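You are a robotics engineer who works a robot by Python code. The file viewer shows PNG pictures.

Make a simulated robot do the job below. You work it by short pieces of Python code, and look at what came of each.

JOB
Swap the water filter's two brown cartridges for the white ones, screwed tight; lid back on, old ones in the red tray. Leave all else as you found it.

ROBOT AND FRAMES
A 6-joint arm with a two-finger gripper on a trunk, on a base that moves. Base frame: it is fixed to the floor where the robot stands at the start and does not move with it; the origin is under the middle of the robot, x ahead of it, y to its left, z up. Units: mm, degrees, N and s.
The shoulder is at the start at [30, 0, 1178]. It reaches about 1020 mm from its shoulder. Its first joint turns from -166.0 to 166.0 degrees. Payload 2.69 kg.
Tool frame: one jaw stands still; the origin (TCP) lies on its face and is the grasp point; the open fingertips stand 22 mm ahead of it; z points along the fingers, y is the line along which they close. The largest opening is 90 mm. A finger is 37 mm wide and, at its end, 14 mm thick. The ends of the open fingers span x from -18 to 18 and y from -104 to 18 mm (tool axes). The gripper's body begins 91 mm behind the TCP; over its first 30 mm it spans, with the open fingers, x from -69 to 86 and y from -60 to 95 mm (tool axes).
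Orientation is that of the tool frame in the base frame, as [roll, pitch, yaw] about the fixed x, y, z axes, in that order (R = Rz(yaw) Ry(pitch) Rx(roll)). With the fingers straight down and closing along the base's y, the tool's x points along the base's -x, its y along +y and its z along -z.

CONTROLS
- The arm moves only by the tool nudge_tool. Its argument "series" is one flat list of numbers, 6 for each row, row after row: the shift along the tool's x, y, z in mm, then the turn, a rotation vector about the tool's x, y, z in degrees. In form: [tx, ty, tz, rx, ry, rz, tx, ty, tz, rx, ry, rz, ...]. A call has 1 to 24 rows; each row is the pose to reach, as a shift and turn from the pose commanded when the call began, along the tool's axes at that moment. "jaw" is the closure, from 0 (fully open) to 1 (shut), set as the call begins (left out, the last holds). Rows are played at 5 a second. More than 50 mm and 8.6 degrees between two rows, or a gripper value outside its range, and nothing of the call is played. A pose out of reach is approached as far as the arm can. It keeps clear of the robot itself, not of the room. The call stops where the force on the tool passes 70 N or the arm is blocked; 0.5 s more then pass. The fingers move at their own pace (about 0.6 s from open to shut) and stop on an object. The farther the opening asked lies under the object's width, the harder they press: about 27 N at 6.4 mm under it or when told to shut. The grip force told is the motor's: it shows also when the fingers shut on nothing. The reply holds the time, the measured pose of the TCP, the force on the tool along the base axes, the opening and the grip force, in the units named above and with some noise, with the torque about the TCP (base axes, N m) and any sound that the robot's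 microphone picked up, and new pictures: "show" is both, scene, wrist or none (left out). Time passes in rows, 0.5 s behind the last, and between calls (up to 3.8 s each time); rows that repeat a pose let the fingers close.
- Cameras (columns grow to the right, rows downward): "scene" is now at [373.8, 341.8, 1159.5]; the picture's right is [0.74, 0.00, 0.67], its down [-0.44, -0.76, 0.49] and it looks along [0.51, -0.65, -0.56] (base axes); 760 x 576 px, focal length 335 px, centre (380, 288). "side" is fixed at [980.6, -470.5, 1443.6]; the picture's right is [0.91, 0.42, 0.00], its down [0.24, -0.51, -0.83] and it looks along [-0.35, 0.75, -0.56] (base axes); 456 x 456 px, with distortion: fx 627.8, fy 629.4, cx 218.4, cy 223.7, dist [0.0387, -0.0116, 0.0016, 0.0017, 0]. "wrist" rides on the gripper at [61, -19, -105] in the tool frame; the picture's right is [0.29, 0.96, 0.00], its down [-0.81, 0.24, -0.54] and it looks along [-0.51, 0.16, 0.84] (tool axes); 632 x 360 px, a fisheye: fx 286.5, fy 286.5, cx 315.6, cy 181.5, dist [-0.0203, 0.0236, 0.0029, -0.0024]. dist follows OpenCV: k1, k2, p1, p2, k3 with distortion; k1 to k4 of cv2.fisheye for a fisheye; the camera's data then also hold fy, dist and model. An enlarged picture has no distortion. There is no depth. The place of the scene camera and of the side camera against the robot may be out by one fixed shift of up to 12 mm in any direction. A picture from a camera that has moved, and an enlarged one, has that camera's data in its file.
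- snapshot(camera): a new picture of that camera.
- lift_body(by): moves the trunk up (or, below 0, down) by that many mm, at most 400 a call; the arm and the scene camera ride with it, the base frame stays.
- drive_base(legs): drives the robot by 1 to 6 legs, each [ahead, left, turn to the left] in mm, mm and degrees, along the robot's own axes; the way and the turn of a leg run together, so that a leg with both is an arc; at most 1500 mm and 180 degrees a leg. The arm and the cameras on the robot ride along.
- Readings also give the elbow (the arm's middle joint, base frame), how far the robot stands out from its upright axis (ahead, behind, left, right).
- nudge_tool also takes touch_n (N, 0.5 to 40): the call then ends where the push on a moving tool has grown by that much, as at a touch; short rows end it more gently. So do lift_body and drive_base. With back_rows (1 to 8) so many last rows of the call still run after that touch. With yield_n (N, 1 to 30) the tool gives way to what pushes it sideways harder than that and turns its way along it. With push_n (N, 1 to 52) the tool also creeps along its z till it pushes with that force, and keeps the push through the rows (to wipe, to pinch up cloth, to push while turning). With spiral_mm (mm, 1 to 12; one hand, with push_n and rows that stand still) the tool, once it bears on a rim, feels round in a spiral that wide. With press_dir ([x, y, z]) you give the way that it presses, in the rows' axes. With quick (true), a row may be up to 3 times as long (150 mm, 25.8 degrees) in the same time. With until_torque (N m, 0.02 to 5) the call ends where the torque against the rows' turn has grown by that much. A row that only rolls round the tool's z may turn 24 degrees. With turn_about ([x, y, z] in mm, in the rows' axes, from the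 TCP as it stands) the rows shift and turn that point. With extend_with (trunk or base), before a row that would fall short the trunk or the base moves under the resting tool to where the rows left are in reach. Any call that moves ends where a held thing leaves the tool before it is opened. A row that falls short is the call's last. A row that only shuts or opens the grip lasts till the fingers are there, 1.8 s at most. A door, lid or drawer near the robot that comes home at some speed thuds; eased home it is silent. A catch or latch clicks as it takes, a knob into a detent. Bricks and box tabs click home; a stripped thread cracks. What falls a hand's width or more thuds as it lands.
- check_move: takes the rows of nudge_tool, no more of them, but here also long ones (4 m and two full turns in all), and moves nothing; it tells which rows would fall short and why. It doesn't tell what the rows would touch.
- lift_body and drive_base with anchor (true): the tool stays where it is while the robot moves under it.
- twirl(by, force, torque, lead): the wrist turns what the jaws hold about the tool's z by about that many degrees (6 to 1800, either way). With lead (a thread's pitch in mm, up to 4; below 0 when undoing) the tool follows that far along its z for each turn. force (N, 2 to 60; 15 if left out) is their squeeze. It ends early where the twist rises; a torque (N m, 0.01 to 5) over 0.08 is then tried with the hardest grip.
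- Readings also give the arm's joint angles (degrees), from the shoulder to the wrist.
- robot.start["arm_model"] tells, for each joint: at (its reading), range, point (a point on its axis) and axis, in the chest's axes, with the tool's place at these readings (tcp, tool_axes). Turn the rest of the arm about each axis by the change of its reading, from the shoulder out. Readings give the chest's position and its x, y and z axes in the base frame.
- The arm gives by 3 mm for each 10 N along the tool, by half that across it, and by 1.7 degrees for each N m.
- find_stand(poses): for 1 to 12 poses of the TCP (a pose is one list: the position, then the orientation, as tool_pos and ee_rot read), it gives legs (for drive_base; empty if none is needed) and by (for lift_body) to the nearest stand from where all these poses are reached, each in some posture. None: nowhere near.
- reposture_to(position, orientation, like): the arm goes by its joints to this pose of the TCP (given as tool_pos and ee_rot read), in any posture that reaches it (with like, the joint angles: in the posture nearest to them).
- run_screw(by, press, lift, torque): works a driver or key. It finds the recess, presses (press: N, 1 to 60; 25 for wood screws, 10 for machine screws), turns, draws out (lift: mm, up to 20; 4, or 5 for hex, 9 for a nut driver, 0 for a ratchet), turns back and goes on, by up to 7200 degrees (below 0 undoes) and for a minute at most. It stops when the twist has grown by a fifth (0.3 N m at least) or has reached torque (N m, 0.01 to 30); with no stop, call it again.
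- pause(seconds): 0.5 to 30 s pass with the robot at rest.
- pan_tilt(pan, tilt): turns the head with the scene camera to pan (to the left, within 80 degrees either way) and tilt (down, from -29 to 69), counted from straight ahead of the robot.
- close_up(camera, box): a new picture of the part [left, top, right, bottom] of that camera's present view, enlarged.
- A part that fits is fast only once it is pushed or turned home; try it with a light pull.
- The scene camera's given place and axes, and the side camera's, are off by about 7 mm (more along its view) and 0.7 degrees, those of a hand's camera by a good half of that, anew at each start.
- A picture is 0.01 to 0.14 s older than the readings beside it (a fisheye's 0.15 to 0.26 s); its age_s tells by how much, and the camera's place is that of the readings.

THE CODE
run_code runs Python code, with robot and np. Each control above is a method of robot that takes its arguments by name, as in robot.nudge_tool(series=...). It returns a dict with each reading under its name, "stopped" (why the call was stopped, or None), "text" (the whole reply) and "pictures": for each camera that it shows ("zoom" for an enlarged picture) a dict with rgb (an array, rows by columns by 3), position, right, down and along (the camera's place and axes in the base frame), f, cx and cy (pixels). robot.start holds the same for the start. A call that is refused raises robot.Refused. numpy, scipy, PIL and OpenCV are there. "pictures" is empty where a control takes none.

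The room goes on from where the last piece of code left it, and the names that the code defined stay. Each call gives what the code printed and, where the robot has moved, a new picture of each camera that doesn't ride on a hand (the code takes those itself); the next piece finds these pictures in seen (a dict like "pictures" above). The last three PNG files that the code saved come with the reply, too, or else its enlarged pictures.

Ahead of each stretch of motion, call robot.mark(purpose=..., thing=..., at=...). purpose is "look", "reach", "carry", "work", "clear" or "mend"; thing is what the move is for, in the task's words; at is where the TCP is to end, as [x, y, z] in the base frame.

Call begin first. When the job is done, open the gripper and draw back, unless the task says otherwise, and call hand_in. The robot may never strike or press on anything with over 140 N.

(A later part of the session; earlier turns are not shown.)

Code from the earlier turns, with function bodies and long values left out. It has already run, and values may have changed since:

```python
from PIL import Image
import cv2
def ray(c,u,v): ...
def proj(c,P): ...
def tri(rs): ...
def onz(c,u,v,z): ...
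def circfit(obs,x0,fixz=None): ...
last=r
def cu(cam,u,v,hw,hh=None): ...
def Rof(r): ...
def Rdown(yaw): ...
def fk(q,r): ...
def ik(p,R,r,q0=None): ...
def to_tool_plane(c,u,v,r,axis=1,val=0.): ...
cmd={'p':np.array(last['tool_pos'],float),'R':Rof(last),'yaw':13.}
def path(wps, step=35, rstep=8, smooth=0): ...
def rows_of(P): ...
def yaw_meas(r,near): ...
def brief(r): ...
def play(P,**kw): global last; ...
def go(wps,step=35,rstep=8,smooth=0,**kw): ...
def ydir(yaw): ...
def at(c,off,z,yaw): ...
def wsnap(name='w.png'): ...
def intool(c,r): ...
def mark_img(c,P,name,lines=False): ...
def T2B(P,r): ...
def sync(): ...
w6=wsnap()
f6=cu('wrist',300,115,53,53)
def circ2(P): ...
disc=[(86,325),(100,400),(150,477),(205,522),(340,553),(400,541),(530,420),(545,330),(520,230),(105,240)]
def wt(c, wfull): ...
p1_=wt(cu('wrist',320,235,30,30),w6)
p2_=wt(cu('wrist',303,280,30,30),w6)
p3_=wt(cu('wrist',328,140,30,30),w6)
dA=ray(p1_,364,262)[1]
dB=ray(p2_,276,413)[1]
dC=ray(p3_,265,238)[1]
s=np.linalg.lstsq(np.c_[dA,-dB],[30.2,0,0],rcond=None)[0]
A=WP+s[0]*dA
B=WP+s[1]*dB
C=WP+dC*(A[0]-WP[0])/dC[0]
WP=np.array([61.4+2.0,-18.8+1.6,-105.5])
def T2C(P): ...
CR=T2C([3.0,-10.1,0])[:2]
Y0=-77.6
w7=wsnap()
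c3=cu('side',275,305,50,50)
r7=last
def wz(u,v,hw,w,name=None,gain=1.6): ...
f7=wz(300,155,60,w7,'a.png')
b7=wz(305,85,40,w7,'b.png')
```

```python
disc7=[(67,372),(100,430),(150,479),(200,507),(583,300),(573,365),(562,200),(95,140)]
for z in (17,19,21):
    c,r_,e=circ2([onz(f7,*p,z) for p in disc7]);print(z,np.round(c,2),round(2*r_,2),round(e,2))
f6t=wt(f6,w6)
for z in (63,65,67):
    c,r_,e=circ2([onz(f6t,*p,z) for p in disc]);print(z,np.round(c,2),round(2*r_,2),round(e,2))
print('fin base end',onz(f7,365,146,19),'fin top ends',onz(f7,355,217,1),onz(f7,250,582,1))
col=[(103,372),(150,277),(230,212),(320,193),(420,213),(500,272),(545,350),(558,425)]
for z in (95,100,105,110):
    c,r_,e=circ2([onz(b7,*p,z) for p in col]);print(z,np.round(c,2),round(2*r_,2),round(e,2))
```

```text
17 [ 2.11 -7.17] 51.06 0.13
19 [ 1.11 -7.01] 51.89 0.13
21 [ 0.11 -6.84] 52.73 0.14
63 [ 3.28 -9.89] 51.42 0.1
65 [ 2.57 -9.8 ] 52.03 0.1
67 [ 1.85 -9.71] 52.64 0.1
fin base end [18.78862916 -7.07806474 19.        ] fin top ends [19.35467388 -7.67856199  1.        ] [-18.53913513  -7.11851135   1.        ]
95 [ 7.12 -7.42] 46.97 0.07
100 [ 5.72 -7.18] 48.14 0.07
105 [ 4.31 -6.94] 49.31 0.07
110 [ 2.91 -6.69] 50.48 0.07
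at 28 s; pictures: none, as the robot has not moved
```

```python
CR=T2C([0.7,-7.0,0])[:2];ZR=cmd['p'][2]+0.3;print(CR,ZR)
OFF=5.7
g=at(CR,OFF,ZR,Y0)
play([g]*3,jaw=1.0)
rR_grip=last
robot.mark(purpose='work',thing="brown cartridge",at=list(at(CR,OFF,ZR+2.4,205)[:3]))
def arc(c,z0,y0,y1,pitch=3.0,rstep=8,off=None,ease=True):
    off=OFF if off is None else off
    n=max(1,int(np.ceil(abs(y1-y0)/rstep+(1 if ease else 0))))
    wg=np.ones(n)
    if ease and n>1: wg[0]=wg[-1]=.5
    return [at(c,off,z0+pitch*(y-y0)/360,y) for y in y0+(y1-y0)*np.cumsum(wg)/wg.sum()]
r=play(arc(CR,ZR,Y0,Y0+70,rstep=8),until_torque=2.0)
w8=wsnap()
```

```text
[843.31298539 -48.91945462] 1042.2
t 28.9 stop None pos [849.9, -48.1, 1042.0] rot [179.8, 0.1, 102.3] F [2.6, -2.8, -0.4] T [0.06, -0.23, -0.12] grip 11.3 27.0 q [-21.8, 44.5, 0.0, 101.1, -0.5, 34.0, 113.1]
   > mean force: [1.73, -1.69, 0.11]
   > joints allow a turn about the tool's z of: [60.0, -280.0]
t 31.3 stop None pos [845.4, -43.0, 1043.6] rot [179.7, 0.2, 172.3] F [3.9, -2.3, -0.1] T [0.06, 0.02, 0.0] grip 11.3 26.8 q [-22.3, 44.2, 0.0, 101.8, 0.1, 33.5, 42.9]
   > joints allow a turn about the tool's z of: [130.0, -210.0]
at 31 s; pictures: scene, side, w.png
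```

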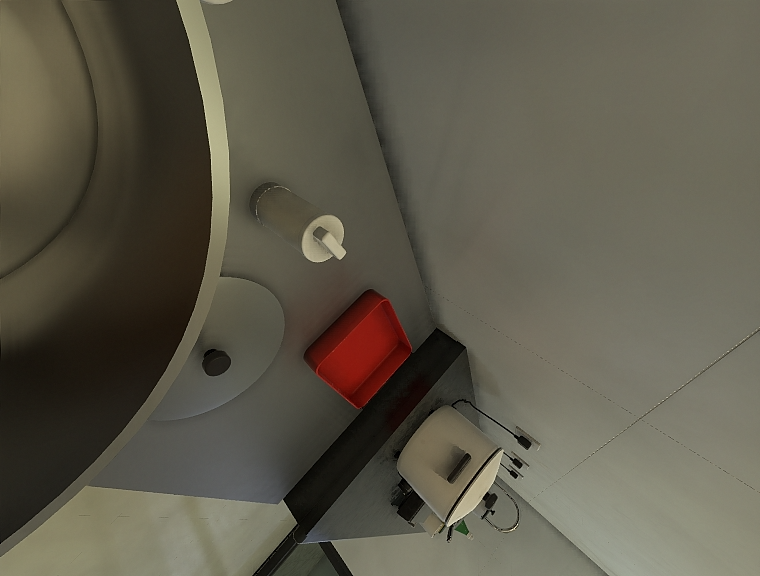

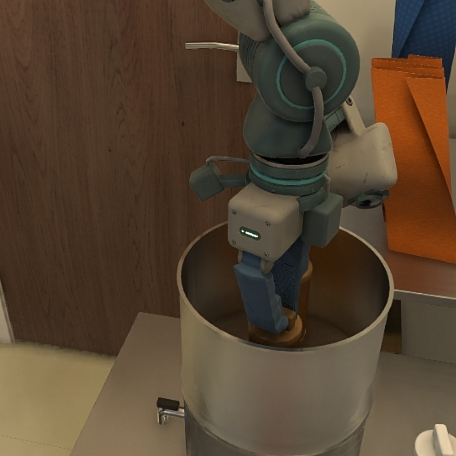

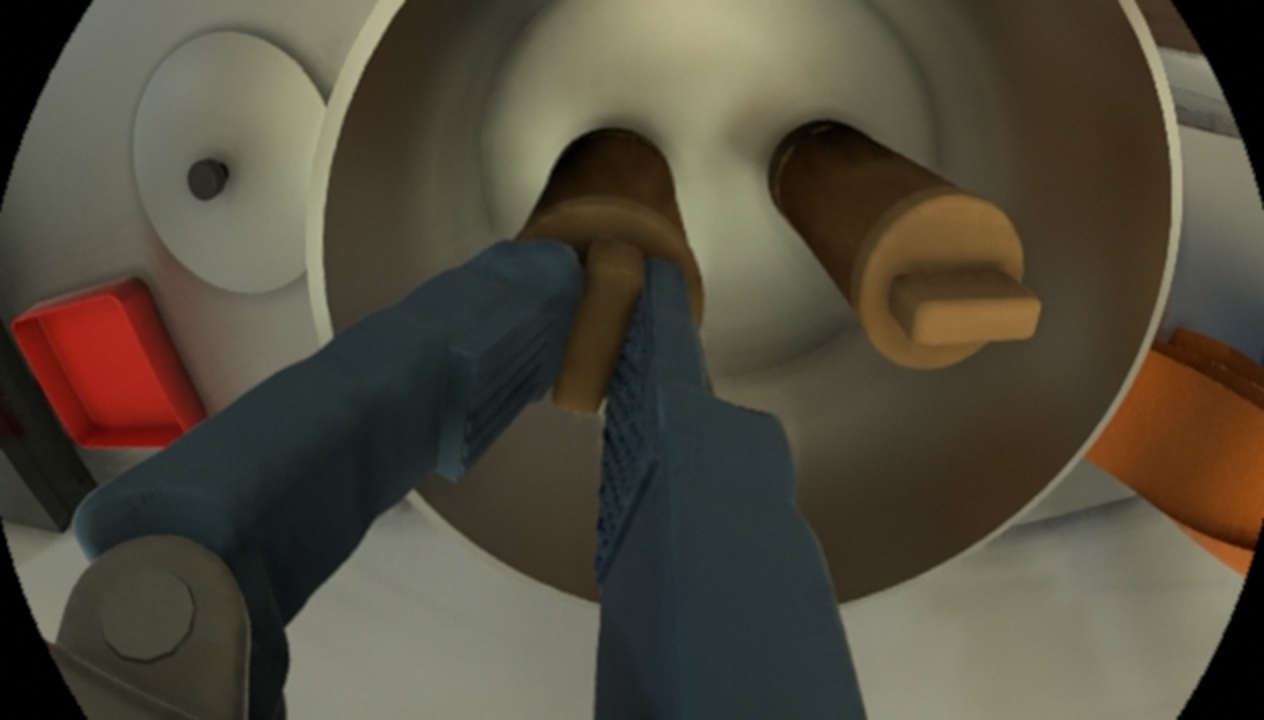

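```python
r8=last;S8=seen['scene'];cmd8=dict(cmd)
L8=wz(470,140,55,w8,'a.png');B8=cu('scene',300,225,63,48);Image.fromarray(B8['rgb']).save('b.png')
def rows_of(P):
    out=[]
    for x in P:
        rv=(cmd['R'].inv()*Rdown(x[3])).as_rotvec(degrees=True);want=-(x[3]-cmd['yaw'])
        if abs(want)>170 and rv[2]*want<0: rv=rv*(1-360/np.linalg.norm(rv))
        out+=list(cmd['R'].inv().apply(x[:3]-cmd['p']))+list(rv)
    return [float(round(v,3)) for v in out]
CR=CR+[0.6,-0.35]
RS=14
try: r=play(arc(CR,cmd['p'][2],cmd['yaw'],102.4,rstep=RS),until_torque=1.5)
except robot.Refused as e:
    print(e);RS=8;r=play(arc(CR,cmd['p'][2],cmd['yaw'],102.4,rstep=RS),until_torque=1.5)
r9=last;w9=robot.snapshot(camera='wrist')['pictures']['wrist'];cmd9=dict(cmd)
F=np.array(r['contact_force'])
if not r['stopped'] and np.linalg.norm(F)<12:
    CR=CR+0.08*F[:2]
    r=play(arc(CR,cmd['p'][2],cmd['yaw'],203,rstep=RS),until_torque=1.5)
w10=wsnap()
```

```text
t 33.4 stop None pos [839.1, -51.2, 1043.1] rot [-179.9, 0.1, -77.5] F [2.9, -3.1, -0.3] T [0.05, 0.21, -0.04] grip 11.3 27.3 q [-22.0, 43.5, 0.0, 103.3, 0.1, 33.1, -67.5]
   > joints allow a turn about the tool's z of: [240.0, -100.0]
t 35.6 stop None pos [848.4, -53.8, 1044.4] rot [179.8, 0.1, 23.2] F [4.0, -1.3, -4.6] T [-0.08, -0.09, -0.02] grip 11.3 26.8 q [-21.4, 43.8, 0.0, 102.3, -0.6, 33.8, -168.3]
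   > joints allow a turn about the tool's z of: [340.0, 0.0]
at 36 s; pictures: scene, side, a.png, b.png, w.png
```

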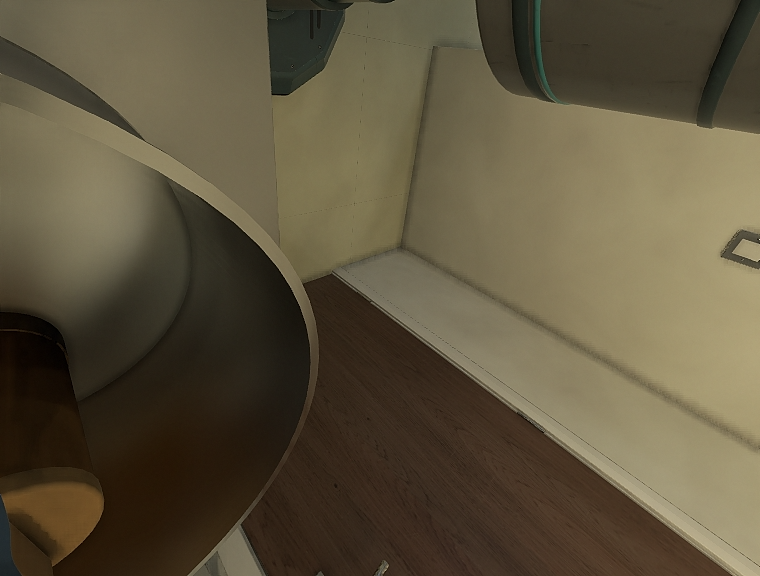

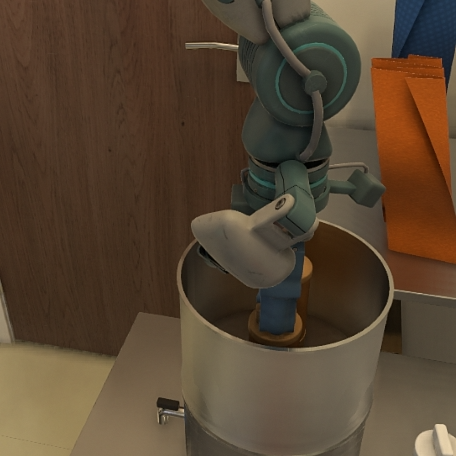

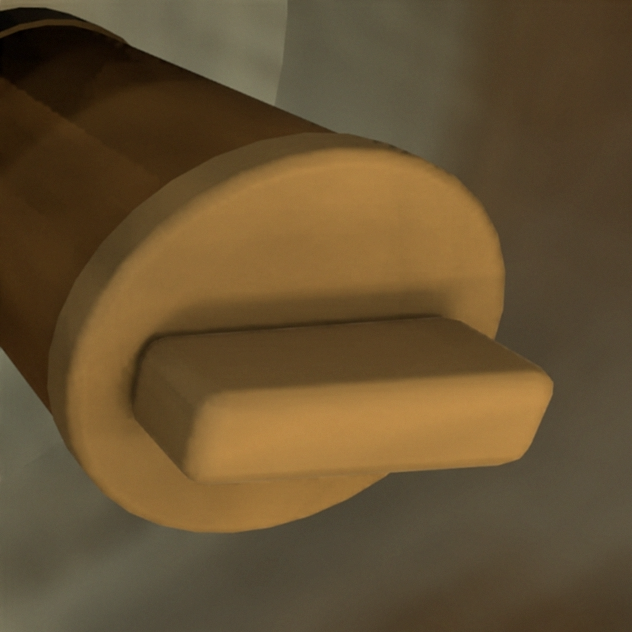

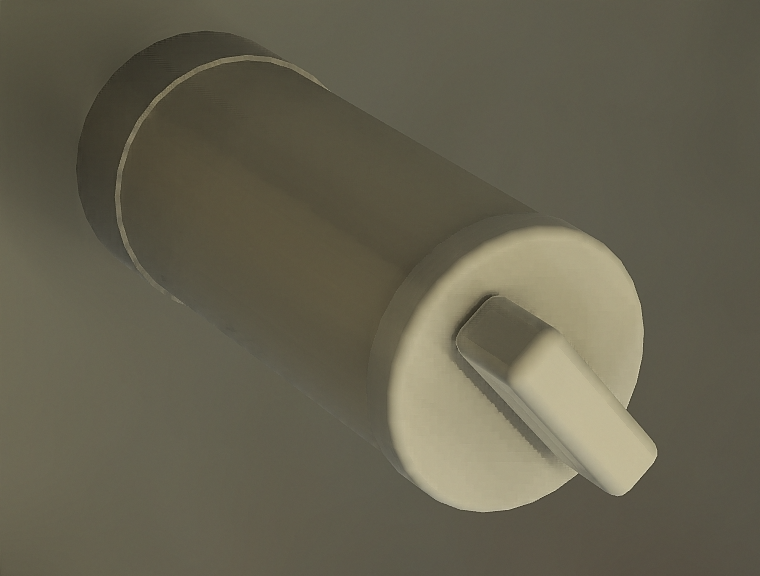

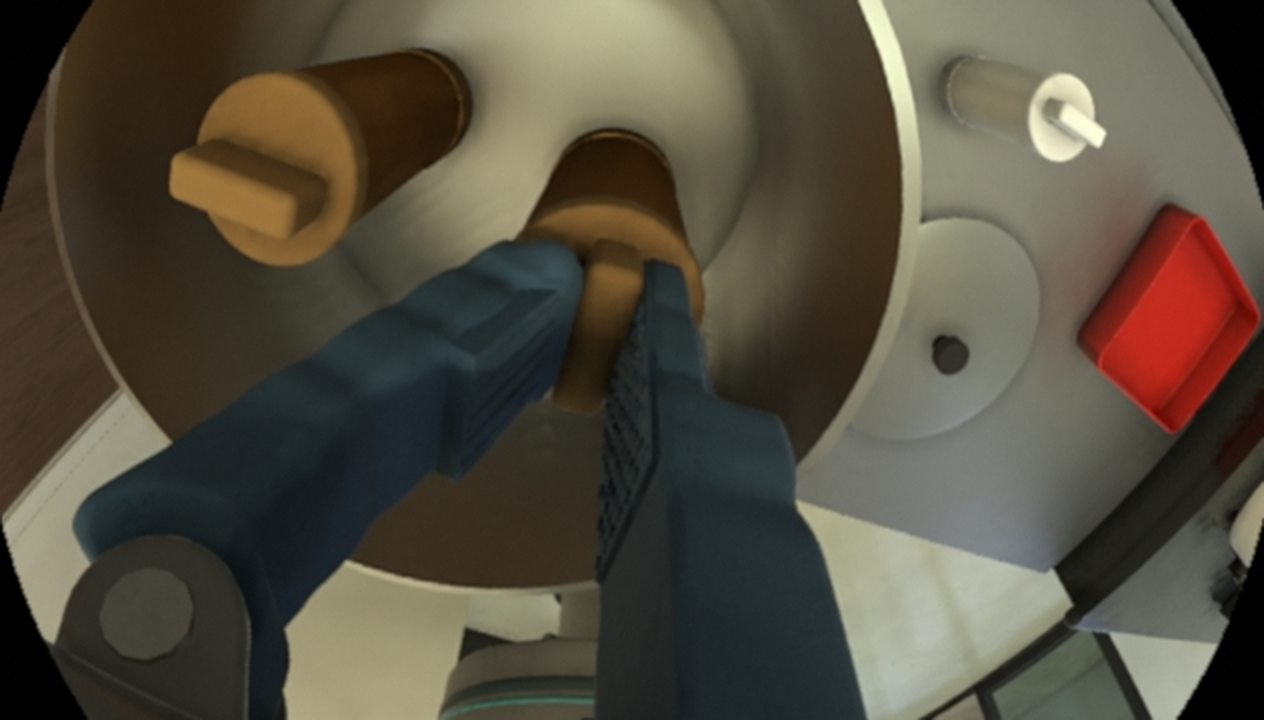

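```python
r10=last;cmd10=dict(cmd)
L10=wz(135,85,58,w10);B10=wz(515,55,45,w10)
print(cmd)
CR=CR+[0.3,-0.1]
z=cmd['p'][2]
r=play([at(CR,OFF,z+d,203) for d in (1,2,3,4.5,6,8)],touch_n=4)
w11=wsnap()
```

```text
{'p': array([ 846.37215282,  -54.76433229, 1044.53833333]), 'R': Rotation.from_matrix(array([[ 9.20504853e-01,  3.90731128e-01,  4.78507626e-17],
                            [ 3.90731128e-01, -9.20504853e-01, -1.12729332e-16],
                            [ 0.00000000e+00,  1.22464680e-16, -1.00000000e+00]])), 'yaw': np.float64(203.0)}
t 36.6 stop stopped in row 3: the force on the tool changed by as much as was asked; the commanded pose now lies on the row's line, as far along as the tool got pos [848.4, -53.9, 1044.4] rot [179.8, 0.1, 23.2] F [2.5, 0.8, -0.9] T [-0.07, -0.03, -0.01] grip 11.3 26.9 q [-21.3, 43.8, 0.0, 102.3, -0.5, 33.7, -168.5]
   > joints allow a turn about the tool's z of: [340.0, 0.0]
   > stopped in row 3: the force on the tool changed by as much as was asked; the commanded pose now lies on the row's line, as far along as the tool got
at 37 s; pictures: scene, side, w.png
```

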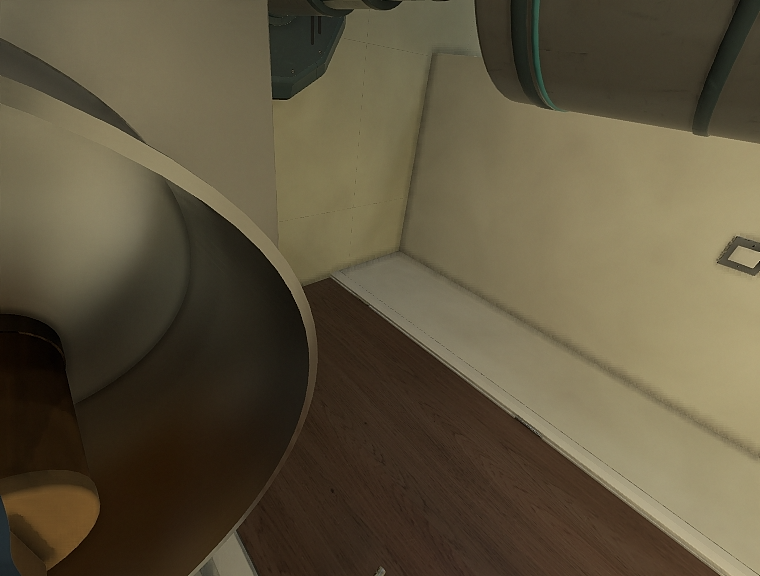

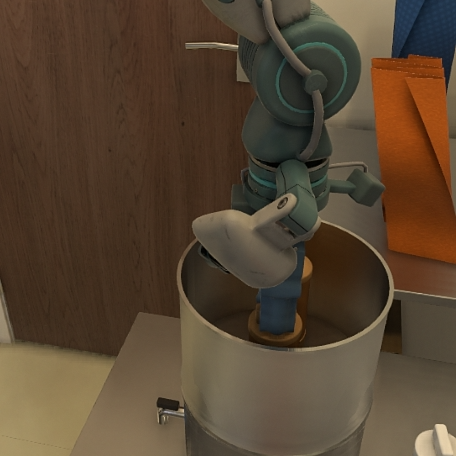

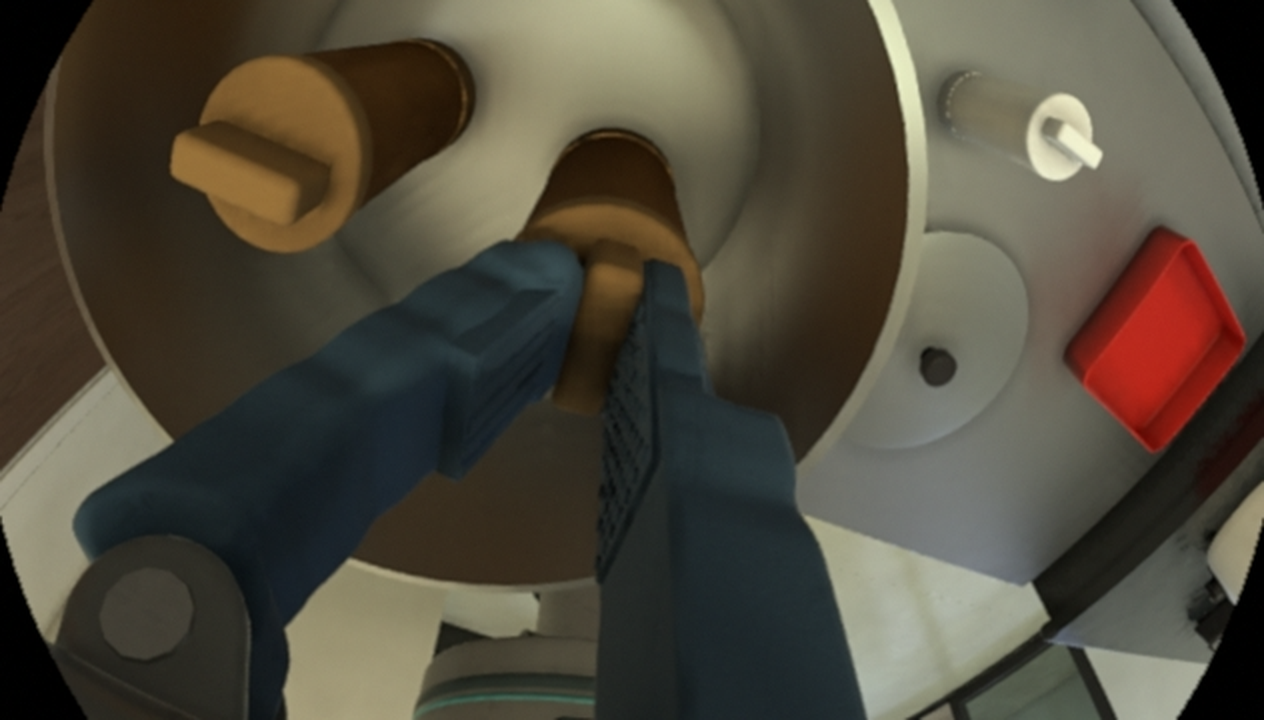

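```python
c4=cu('side',275,305,50,50)
Image.fromarray(np.hstack([c3['rgb'][230:440,80:380],c4['rgb'][230:440,80:380]])).resize((1500,525),Image.LANCZOS).save('c.png')
w11=robot.snapshot(camera='wrist')['pictures']['wrist'];r11=last
L11=wz(135,80,58,w11,'a.png');B11=wz(515,62,45,w11,'b.png',1.0)
for w_,r_ in ((w7,r7),(w8,r8),(w9,r9),(w10,r10),(w11,r11)): print(w_['position'],r_['tool_pos'],r_['chest position'],w_['age_s'])
```

```text
[ 820.     8.3 1148. ] [850.3, -48.1, 1041.9] [363.8, -372.2, 1308.9] 0.171
[ 780.5  -53.8 1147.8] [845.4, -43.0, 1043.6] [363.9, -371.7, 1306.7] 0.19
[ 869.7 -107.4 1148.8] [839.1, -51.2, 1043.1] [363.7, -371.8, 1306.7] 0.165
[ 896.9  -12.6 1149.8] [848.4, -53.8, 1044.4] [364.0, -371.3, 1306.7] 0.174
[ 896.9  -12.8 1149.8] [848.4, -53.9, 1044.4] [363.8, -370.9, 1307.6] 0.187
at 37 s; pictures: c.png, a.png, b.png
```

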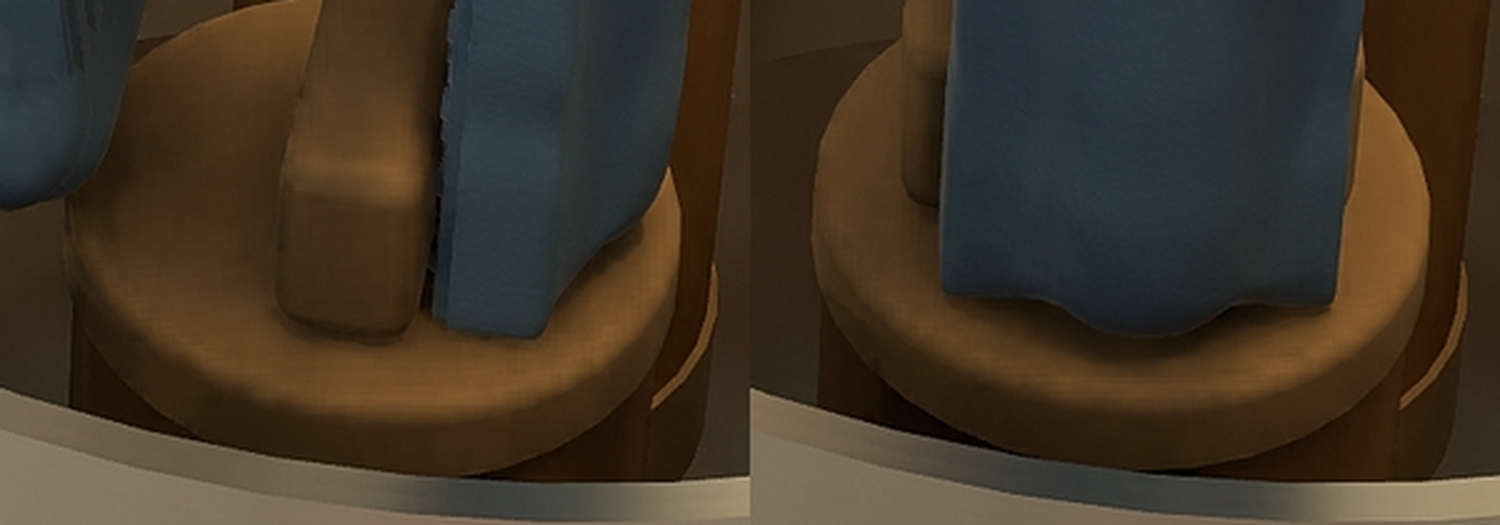

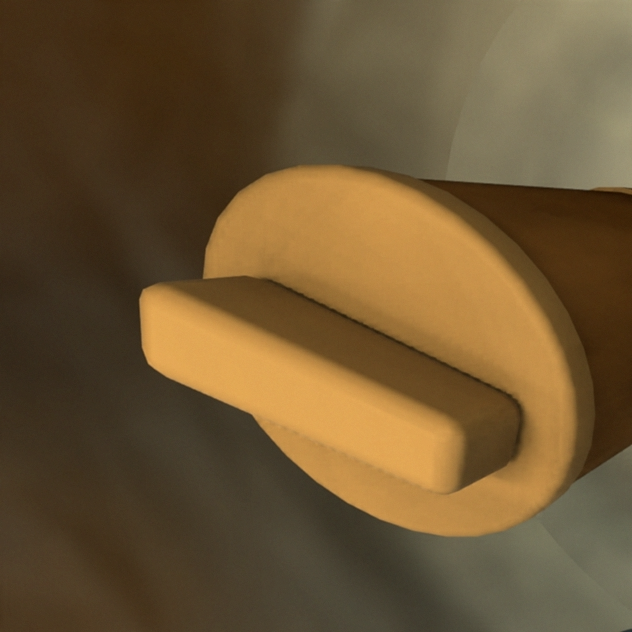

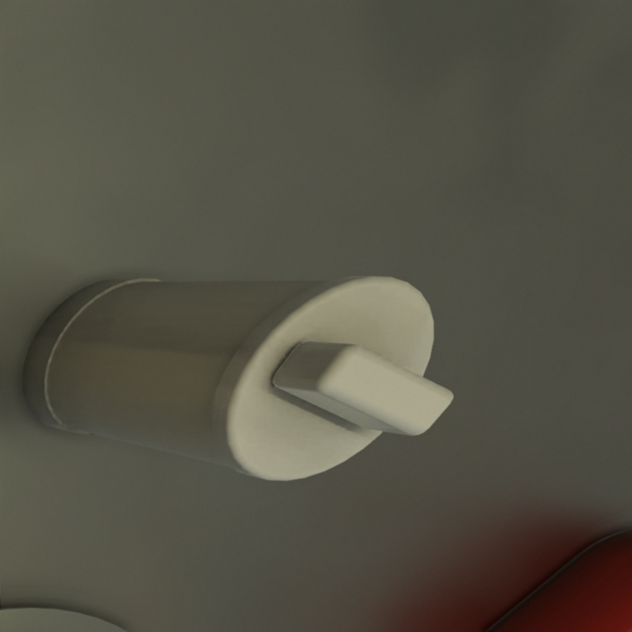

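```python
import re
cmd.update(p=at(CR,OFF,1043.4,203)[:3],R=Rdown(203),yaw=203.)
def play(P,**kw):
    global last
    P=np.array(P,float)
    for i in range(0,len(P),24):
        Q=P[i:i+24];start=np.r_[cmd['p'],cmd['yaw']]
        bias=np.array(last['tool_pos'])-cmd['p']-np.array(last['contact_force'])*[.15,.15,.3]
        r=robot.nudge_tool(series=rows_of(Q),**kw);last=r;brief(r)
        e=Q[-1].copy()
        m=np.array(r['tool_pos'])-bias-np.array(r['contact_force'])*[.15,.15,.3]
        if r['stopped']:
            W=np.vstack([start,Q]);t=np.linspace(0,len(Q),4000)
            Dn=np.stack([np.interp(t,np.arange(len(W)),W[:,k]) for k in range(4)],1)
            k=re.search(r'row (\d+)',r['stopped']);k=int(k.group(1)) if k else len(Q)
            ym=yaw_meas(r,W[min(k,len(Q)),3])
            e=Dn[np.argmin(((Dn[:,:3]-m)**2).sum(1)+(3*(Dn[:,3]-ym))**2)]
        if 'push_n' in kw: e[2]=m[2]
        cmd.update(p=e[:3].copy(),R=Rdown(e[3]),yaw=e[3])
        if r['stopped']: print('   cmd',np.round(e,1));return r
    return r
def regrip(c,dy):
    z=cmd['p'][2];y0=cmd['yaw'];y1=y0+dy
    P=[at(c,OFF,z,y0),at(c,7,z+1,y0),at(c,7.2,z+12,y0),at(c,7.2,z+25,y0)]+arc(c,z+27,y0,y1,pitch=0,rstep=21,off=7.2)+[at(c,7.4,z+22,y1),at(c,7.4,z+12,y1),at(c,7.2,z+4,y1),at(c,6.6,z+0.3,y1)]
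    r=play(P,jaw=0.72)
    if r['stopped'] or np.linalg.norm(r['contact_force'])>6: return False
    play([at(c,OFF,z,y1)]*2,jaw=1.0);return True
robot.mark(purpose='work',thing="brown cartridge",at=list(at(CR,OFF,1044.5,203)[:3]))
ok=regrip(CR,-180)
if ok and 10<last['grip_width']<13:
    r=play(arc(CR,cmd['p'][2],cmd['yaw'],203,pitch=3.5,rstep=16),until_torque=1.5)
w12=wsnap()
```

```text
Traceback (most recent call last):
  File "code28", line 30, in <module>
    ok=regrip(CR,-180)
  File "code28", line 26, in regrip
    r=play(P,jaw=0.72)
  File "code28", line 10, in play
    r=robot.nudge_tool(series=rows_of(Q),**kw);last=r;brief(r)
Refused: row 5 steps farther than a row can; nothing moved
at 37 s; pictures: scene, side
```

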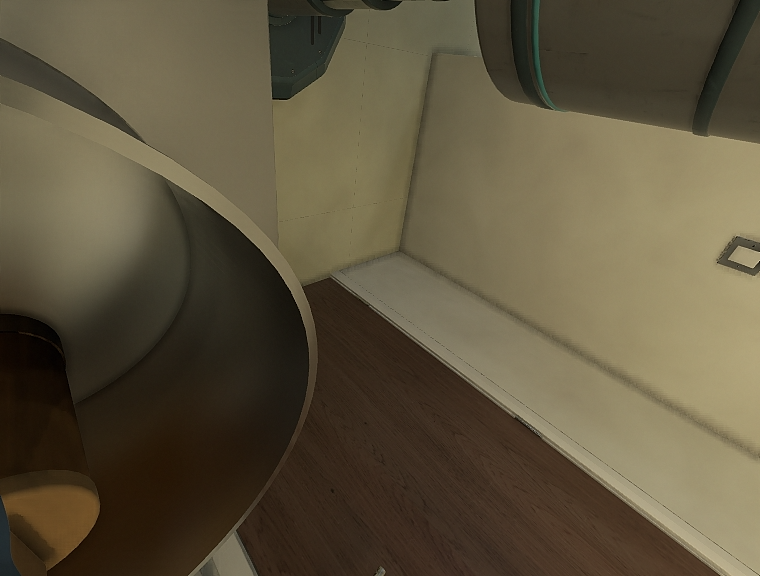

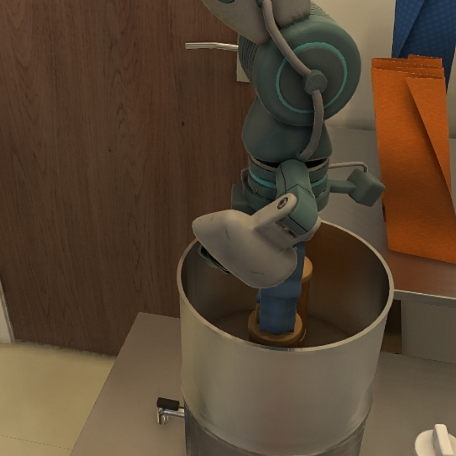

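```python
def regrip(c,dy):
    z=cmd['p'][2];y0=cmd['yaw'];y1=y0+dy
    T=np.array(arc(c,z+26,y0,y1,pitch=0,rstep=21,off=7));a=at(c,6.6,0,y0)[:2];b=at(c,6.6,0,y1)[:2]
    T[:,:2]=a+(b-a)*(np.arange(1,len(T)+1)/len(T))[:,None]
    P=[at(c,OFF,z,y0),at(c,6.8,z+1,y0),at(c,7,z+13,y0),at(c,6.6,z+26,y0)]+list(T)+[at(c,7.5,z+22,y1),at(c,7.5,z+12,y1),at(c,7.2,z+4,y1),at(c,6.6,z+0.3,y1)]
    r=play(P,jaw=0.72)
    if r['stopped'] or np.linalg.norm(r['contact_force'])>6: return False
    play([at(c,OFF,z,y1)]*2,jaw=1.0);return True
ok=regrip(CR,-180)
if ok and 10<last['grip_width']<13:
    r=play(arc(CR,cmd['p'][2],cmd['yaw'],203,pitch=4.5,rstep=14),until_torque=1.5)
w12=wsnap()
```

```text
t 41.0 stop None pos [843.5, -42.4, 1043.4] rot [180.0, 0.1, -157.0] F [0.6, -0.1, -0.4] T [-0.01, 0.03, -0.01] grip 25.2 0.1 q [-22.6, 44.0, 0.0, 101.9, -0.1, 33.9, 12.7]
   > joints allow a turn about the tool's z of: [160.0, -180.0]
t 42.2 stop None pos [842.0, -43.9, 1043.3] rot [179.8, 0.0, -157.0] F [1.2, -0.6, -0.4] T [0.13, 0.09, -0.03] grip 11.1 26.8 q [-22.4, 44.1, 0.0, 101.9, 0.3, 33.8, 12.1]
   > joints allow a turn about the tool's z of: [160.0, -180.0]
t 45.4 stop None pos [847.1, -53.9, 1043.3] rot [179.9, 0.1, 23.0] F [1.2, -1.1, -3.6] T [-0.23, -0.18, 0.02] grip 11.1 27.2 q [-21.3, 43.7, 0.0, 102.5, -0.2, 33.7, -168.5]
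   > joints allow a turn about the tool's z of: [340.0, 0.0]
at 45 s; pictures: scene, side, w.png
```

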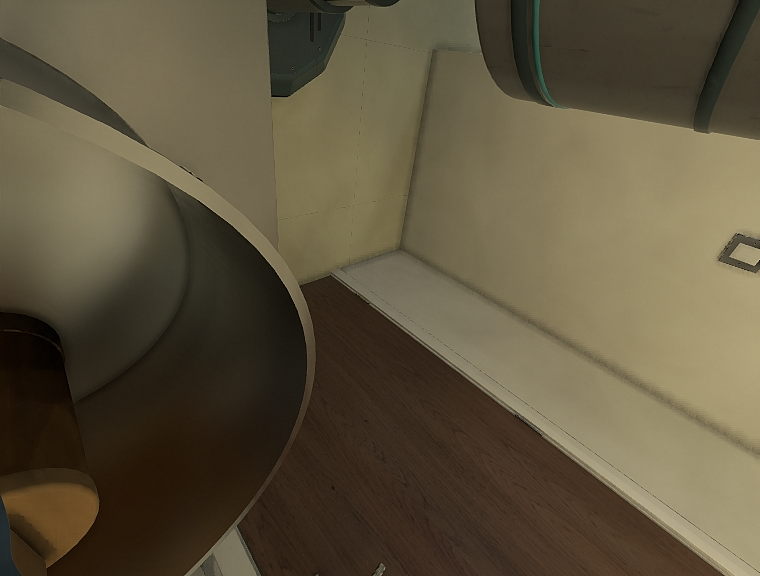

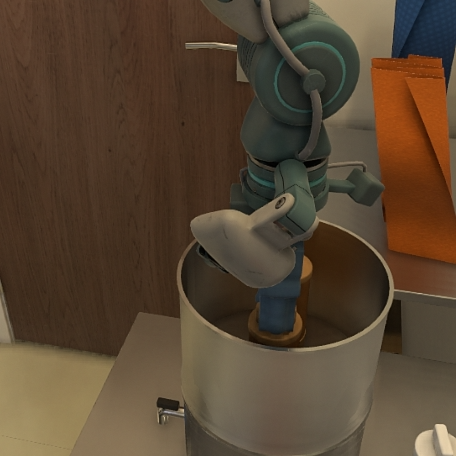

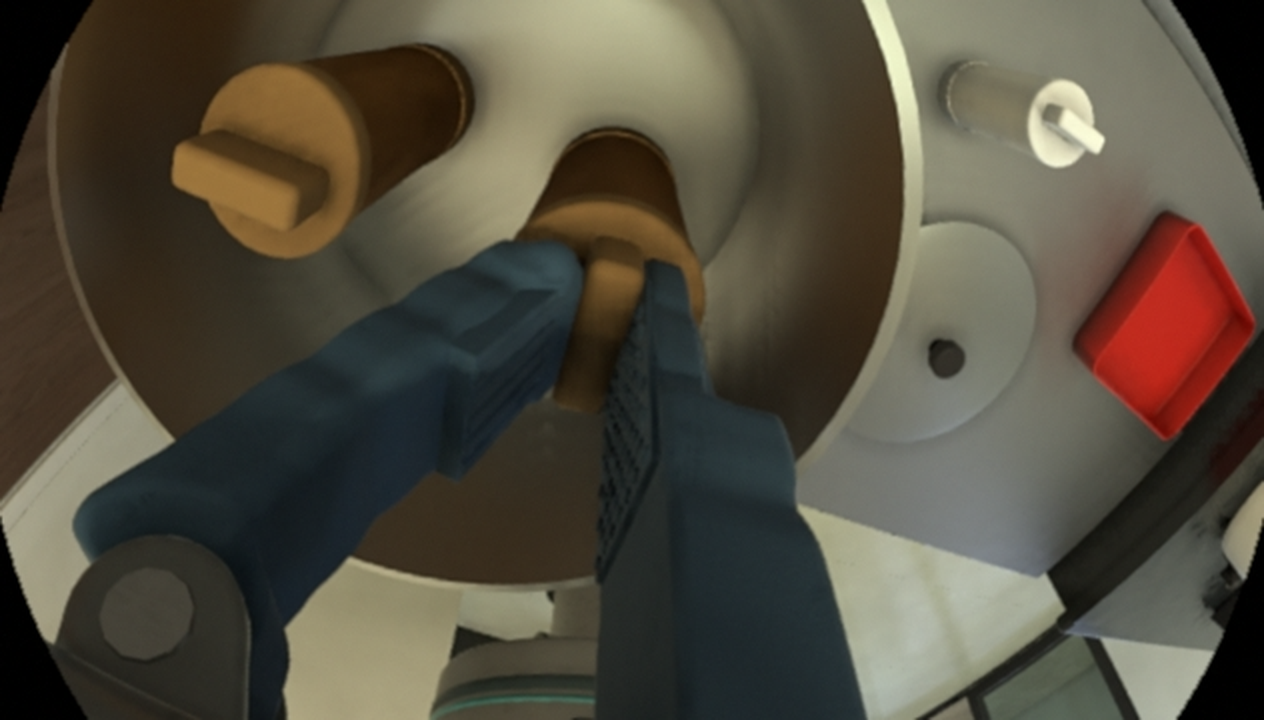

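```python
c5=cu('side',275,305,50,50)
Image.fromarray(np.hstack([c['rgb'][230:440,80:380] for c in (c3,c4,c5)])).resize((1800,420),Image.LANCZOS).save('c.png')
for c in (c3,c4,c5):
    g_=cv2.GaussianBlur(c['rgb'][:,:,0].astype(float),(0,0),1.0)[:,215:245].mean(1)
    d=np.diff(g_);print([ (i,round(d[i],1)) for i in range(380,440) if abs(d[i])>2 and abs(d[i])>=abs(d[i-1]) and abs(d[i])>=abs(d[i+1])])
```

```text
[(391, np.float64(-5.3)), (394, np.float64(-6.9)), (417, np.float64(13.8)), (434, np.float64(7.5))]
[(389, np.float64(-4.8)), (393, np.float64(-5.3)), (419, np.float64(5.4)), (433, np.float64(15.3))]
[(385, np.float64(-5.7)), (389, np.float64(-6.4)), (414, np.float64(-8.9)), (417, np.float64(10.5)), (433, np.float64(14.9))]
at 45 s; pictures: c.png
```

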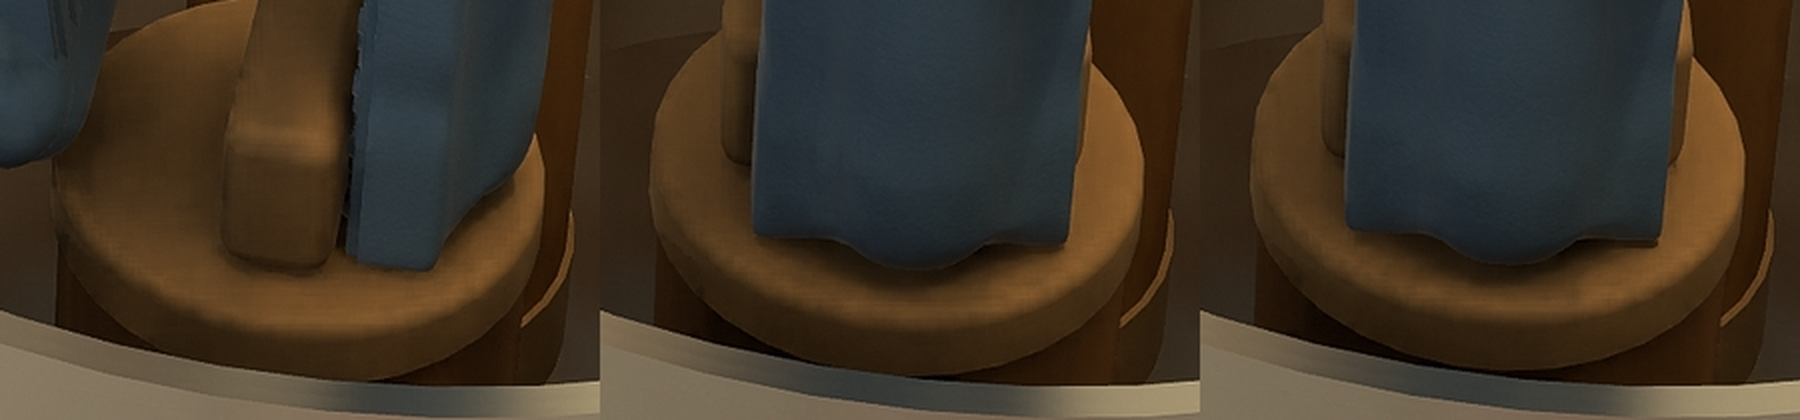

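```python
z=cmd['p'][2]
r=play([at(CR,OFF,z+d,203) for d in (1,2,3.5,5,8,12,16)],touch_n=5)
```

```text
t 46.6 stop stopped in row 3: the force on the tool changed by as much as was asked; the commanded pose now lies on the row's line, as far along as the tool got pos [847.1, -53.8, 1043.3] rot [179.8, 0.0, 22.9] F [-1.9, -0.4, 0.4] T [-0.04, -0.05, -0.02] grip 11.1 26.3 q [-21.3, 43.8, 0.0, 102.3, -0.5, 33.8, -168.2]
   > joints allow a turn about the tool's z of: [340.0, 0.0]
   > stopped in row 3: the force on the tool changed by as much as was asked; the commanded pose now lies on the row's line, as far along as the tool got
   cmd [ 846.7  -54.9 1045.6  203. ]
at 47 s; pictures: scene, side
```

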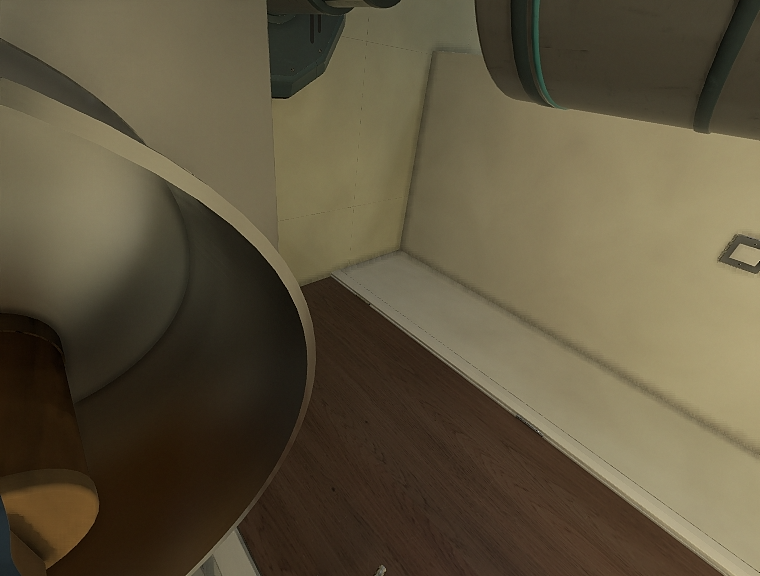

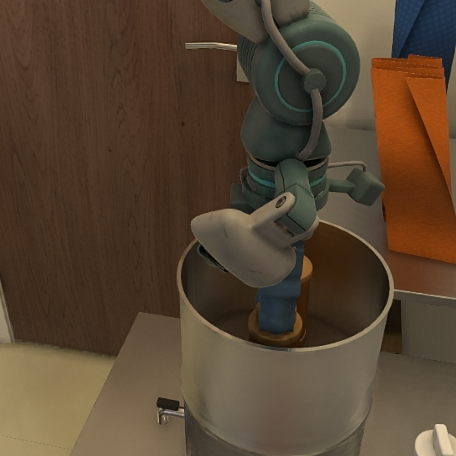

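```python
cmd['p'][2]=1044.2
ok=regrip(CR,-180)
if ok and 10<last['grip_width']<13:
    P=arc(CR,cmd['p'][2],cmd['yaw'],203,pitch=6,rstep=14)
    r=play(P,until_torque=1.5)
w12=wsnap()
c6=cu('side',275,305,50,50)
Image.fromarray(np.hstack([c['rgb'][230:440,80:380] for c in (c3,c5,c6)])).resize((1800,420),Image.LANCZOS).save('c.png')
print(cmd['p'])
```

```text
t 50.8 stop None pos [844.0, -42.5, 1044.6] rot [180.0, 0.3, -156.8] F [0.4, 0.2, -0.1] T [0.01, 0.02, 0.03] grip 25.3 0.0 q [-22.5, 43.9, 0.0, 102.1, -0.2, 33.7, 12.6]
   > joints allow a turn about the tool's z of: [160.0, -180.0]
t 51.8 stop None pos [841.4, -44.1, 1045.3] rot [179.8, 0.1, -156.8] F [2.9, -1.5, 0.0] T [0.14, 0.12, 0.02] grip 11.2 27.1 q [-22.4, 43.8, 0.0, 102.1, 0.3, 33.7, 12.0]
   > joints allow a turn about the tool's z of: [160.0, -180.0]
t 55.0 stop None pos [847.8, -53.7, 1044.8] rot [179.9, 0.2, 23.0] F [-2.2, 0.4, -3.4] T [-0.2, -0.07, 0.01] grip 11.2 26.7 q [-21.2, 43.6, 0.0, 102.3, -0.1, 34.0, -168.7]
   > joints allow a turn about the tool's z of: [340.0, 0.0]
[ 846.67215282  -54.86433229 1047.2       ]
at 55 s; pictures: scene, side, w.png, c.png
```

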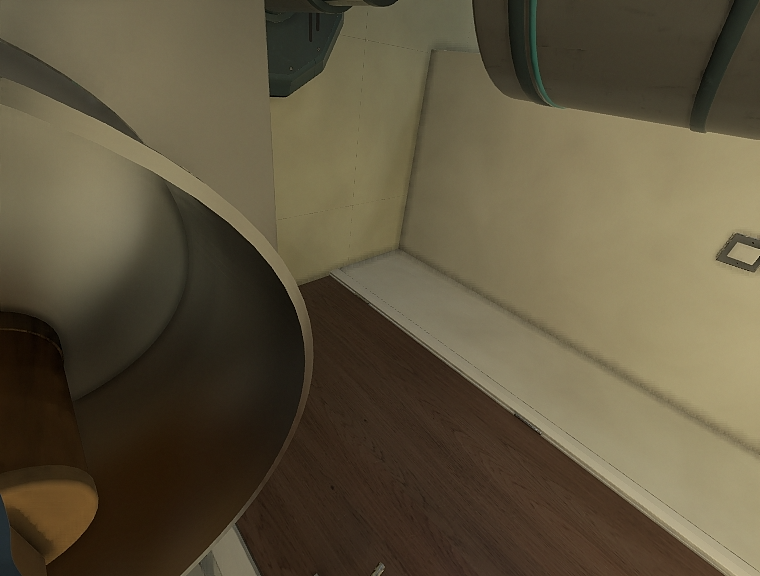

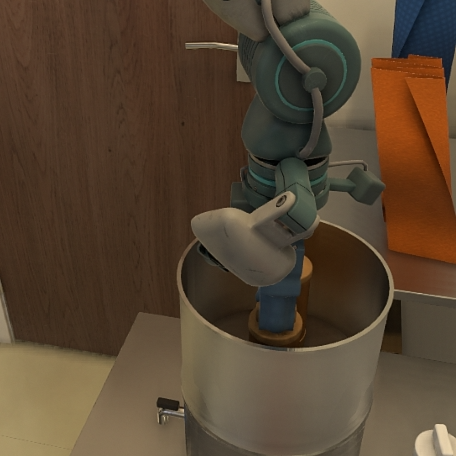

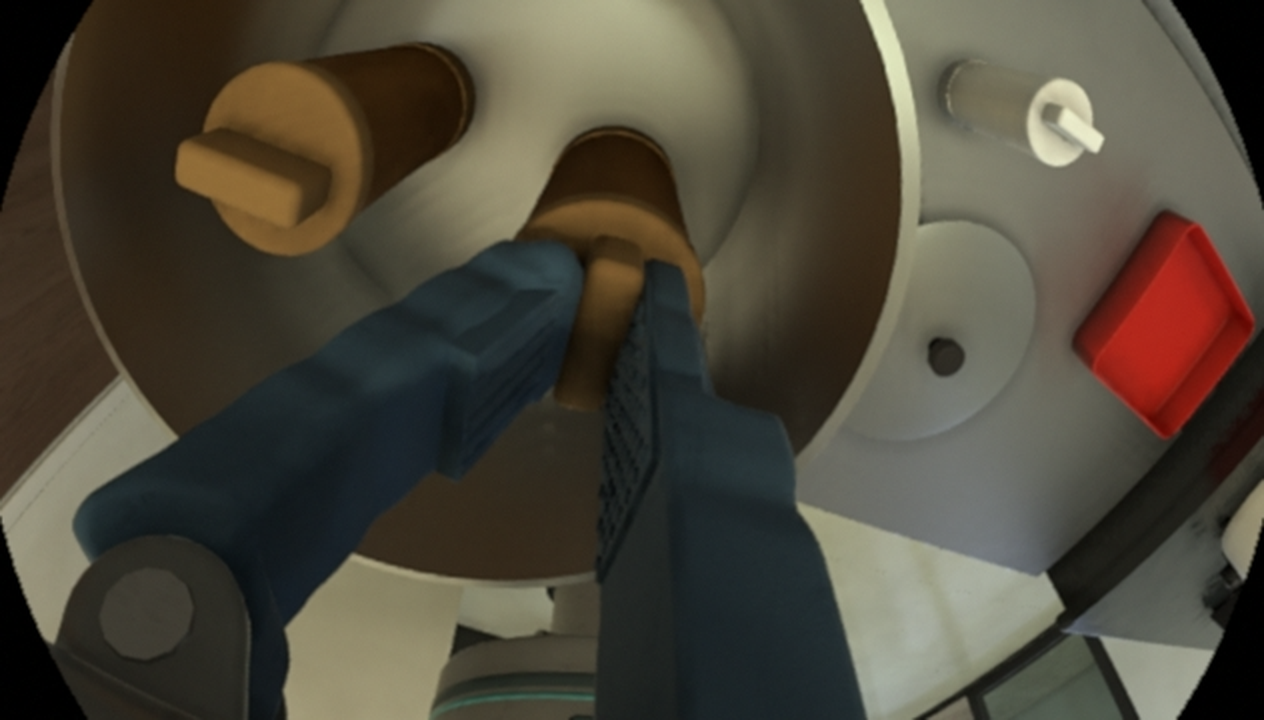

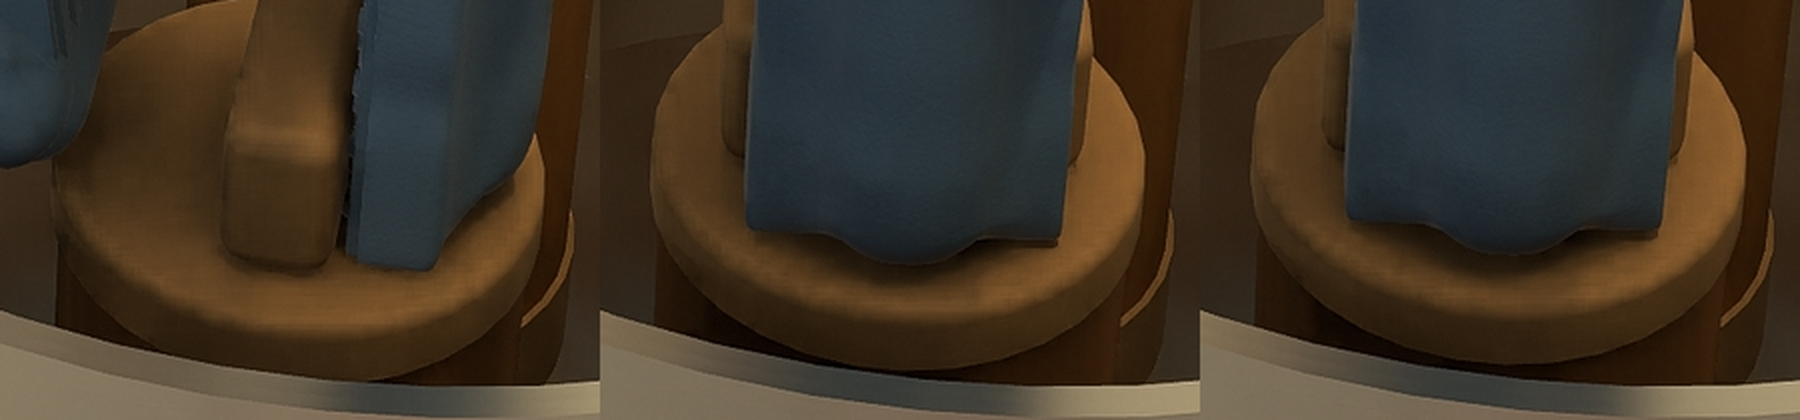

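```python
def pulltest(c):
    z=cmd['p'][2];y=cmd['yaw'];F0=last['contact_force'][2];m0=last['tool_pos'][2]
    r=play([at(c,OFF,z+d,y) for d in (1,2,3.5,5,8,12,16)],touch_n=5)
    if r['stopped']:
        cmd['p'][2]=z+(r['tool_pos'][2]-m0)-0.35*(r['contact_force'][2]-F0);print('   held; z',cmd['p'][2]);return False
    return True
free=pulltest(CR)
if not free:
    ok=regrip(CR,-180)
    if ok and 10<last['grip_width']<13:
        r=play(arc(CR,cmd['p'][2],cmd['yaw'],203,pitch=6,rstep=14),until_torque=1.5)
print(free,cmd['p'])
w12=wsnap()
c7=cu('side',275,305,50,50)
Image.fromarray(np.hstack([c['rgb'][230:440,80:380] for c in (c3,c6,c7)])).resize((1800,420),Image.LANCZOS).save('c.png')
```

```text
t 56.2 stop stopped in row 3: the force on the tool changed by as much as was asked; the commanded pose now lies on the row's line, as far along as the tool got pos [847.8, -53.6, 1044.8] rot [179.7, 0.2, 23.0] F [-1.1, -1.2, -1.4] T [-0.08, -0.04, -0.02] grip 11.2 27.2 q [-21.3, 43.7, 0.0, 102.2, -0.4, 34.1, -168.2]
   > joints allow a turn about the tool's z of: [340.0, 0.0]
   > stopped in row 3: the force on the tool changed by as much as was asked; the commanded pose now lies on the row's line, as far along as the tool got
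   cmd [ 846.7  -54.9 1047.2  203. ]
   held; z 1046.5
t 60.7 stop None pos [842.1, -42.0, 1047.5] rot [179.8, 0.0, -156.8] F [0.6, 0.3, -0.9] T [-0.01, 0.01, 0.0] grip 25.0 0.1 q [-22.4, 43.7, 0.0, 102.0, 0.2, 34.1, 12.2]
   > joints allow a turn about the tool's z of: [160.0, -180.0]
t 61.7 stop None pos [843.0, -43.0, 1046.2] rot [179.7, -0.1, -157.0] F [2.2, 0.6, 0.4] T [0.18, 0.12, -0.04] grip 11.3 26.6 q [-22.3, 43.8, 0.0, 102.0, 0.6, 34.0, 11.7]
   > joints allow a turn about the tool's z of: [160.0, -180.0]
t 64.9 stop None pos [846.1, -55.3, 1046.6] rot [179.9, -0.1, 23.0] F [-0.2, 0.3, -6.2] T [-0.2, -0.1, 0.01] grip 11.3 26.4 q [-21.3, 43.4, 0.0, 102.6, -0.1, 33.7, -168.6]
   > joints allow a turn about the tool's z of: [340.0, 0.0]
False [ 846.67215282  -54.86433229 1049.5       ]
at 65 s; pictures: scene, side, w.png, c.png
```

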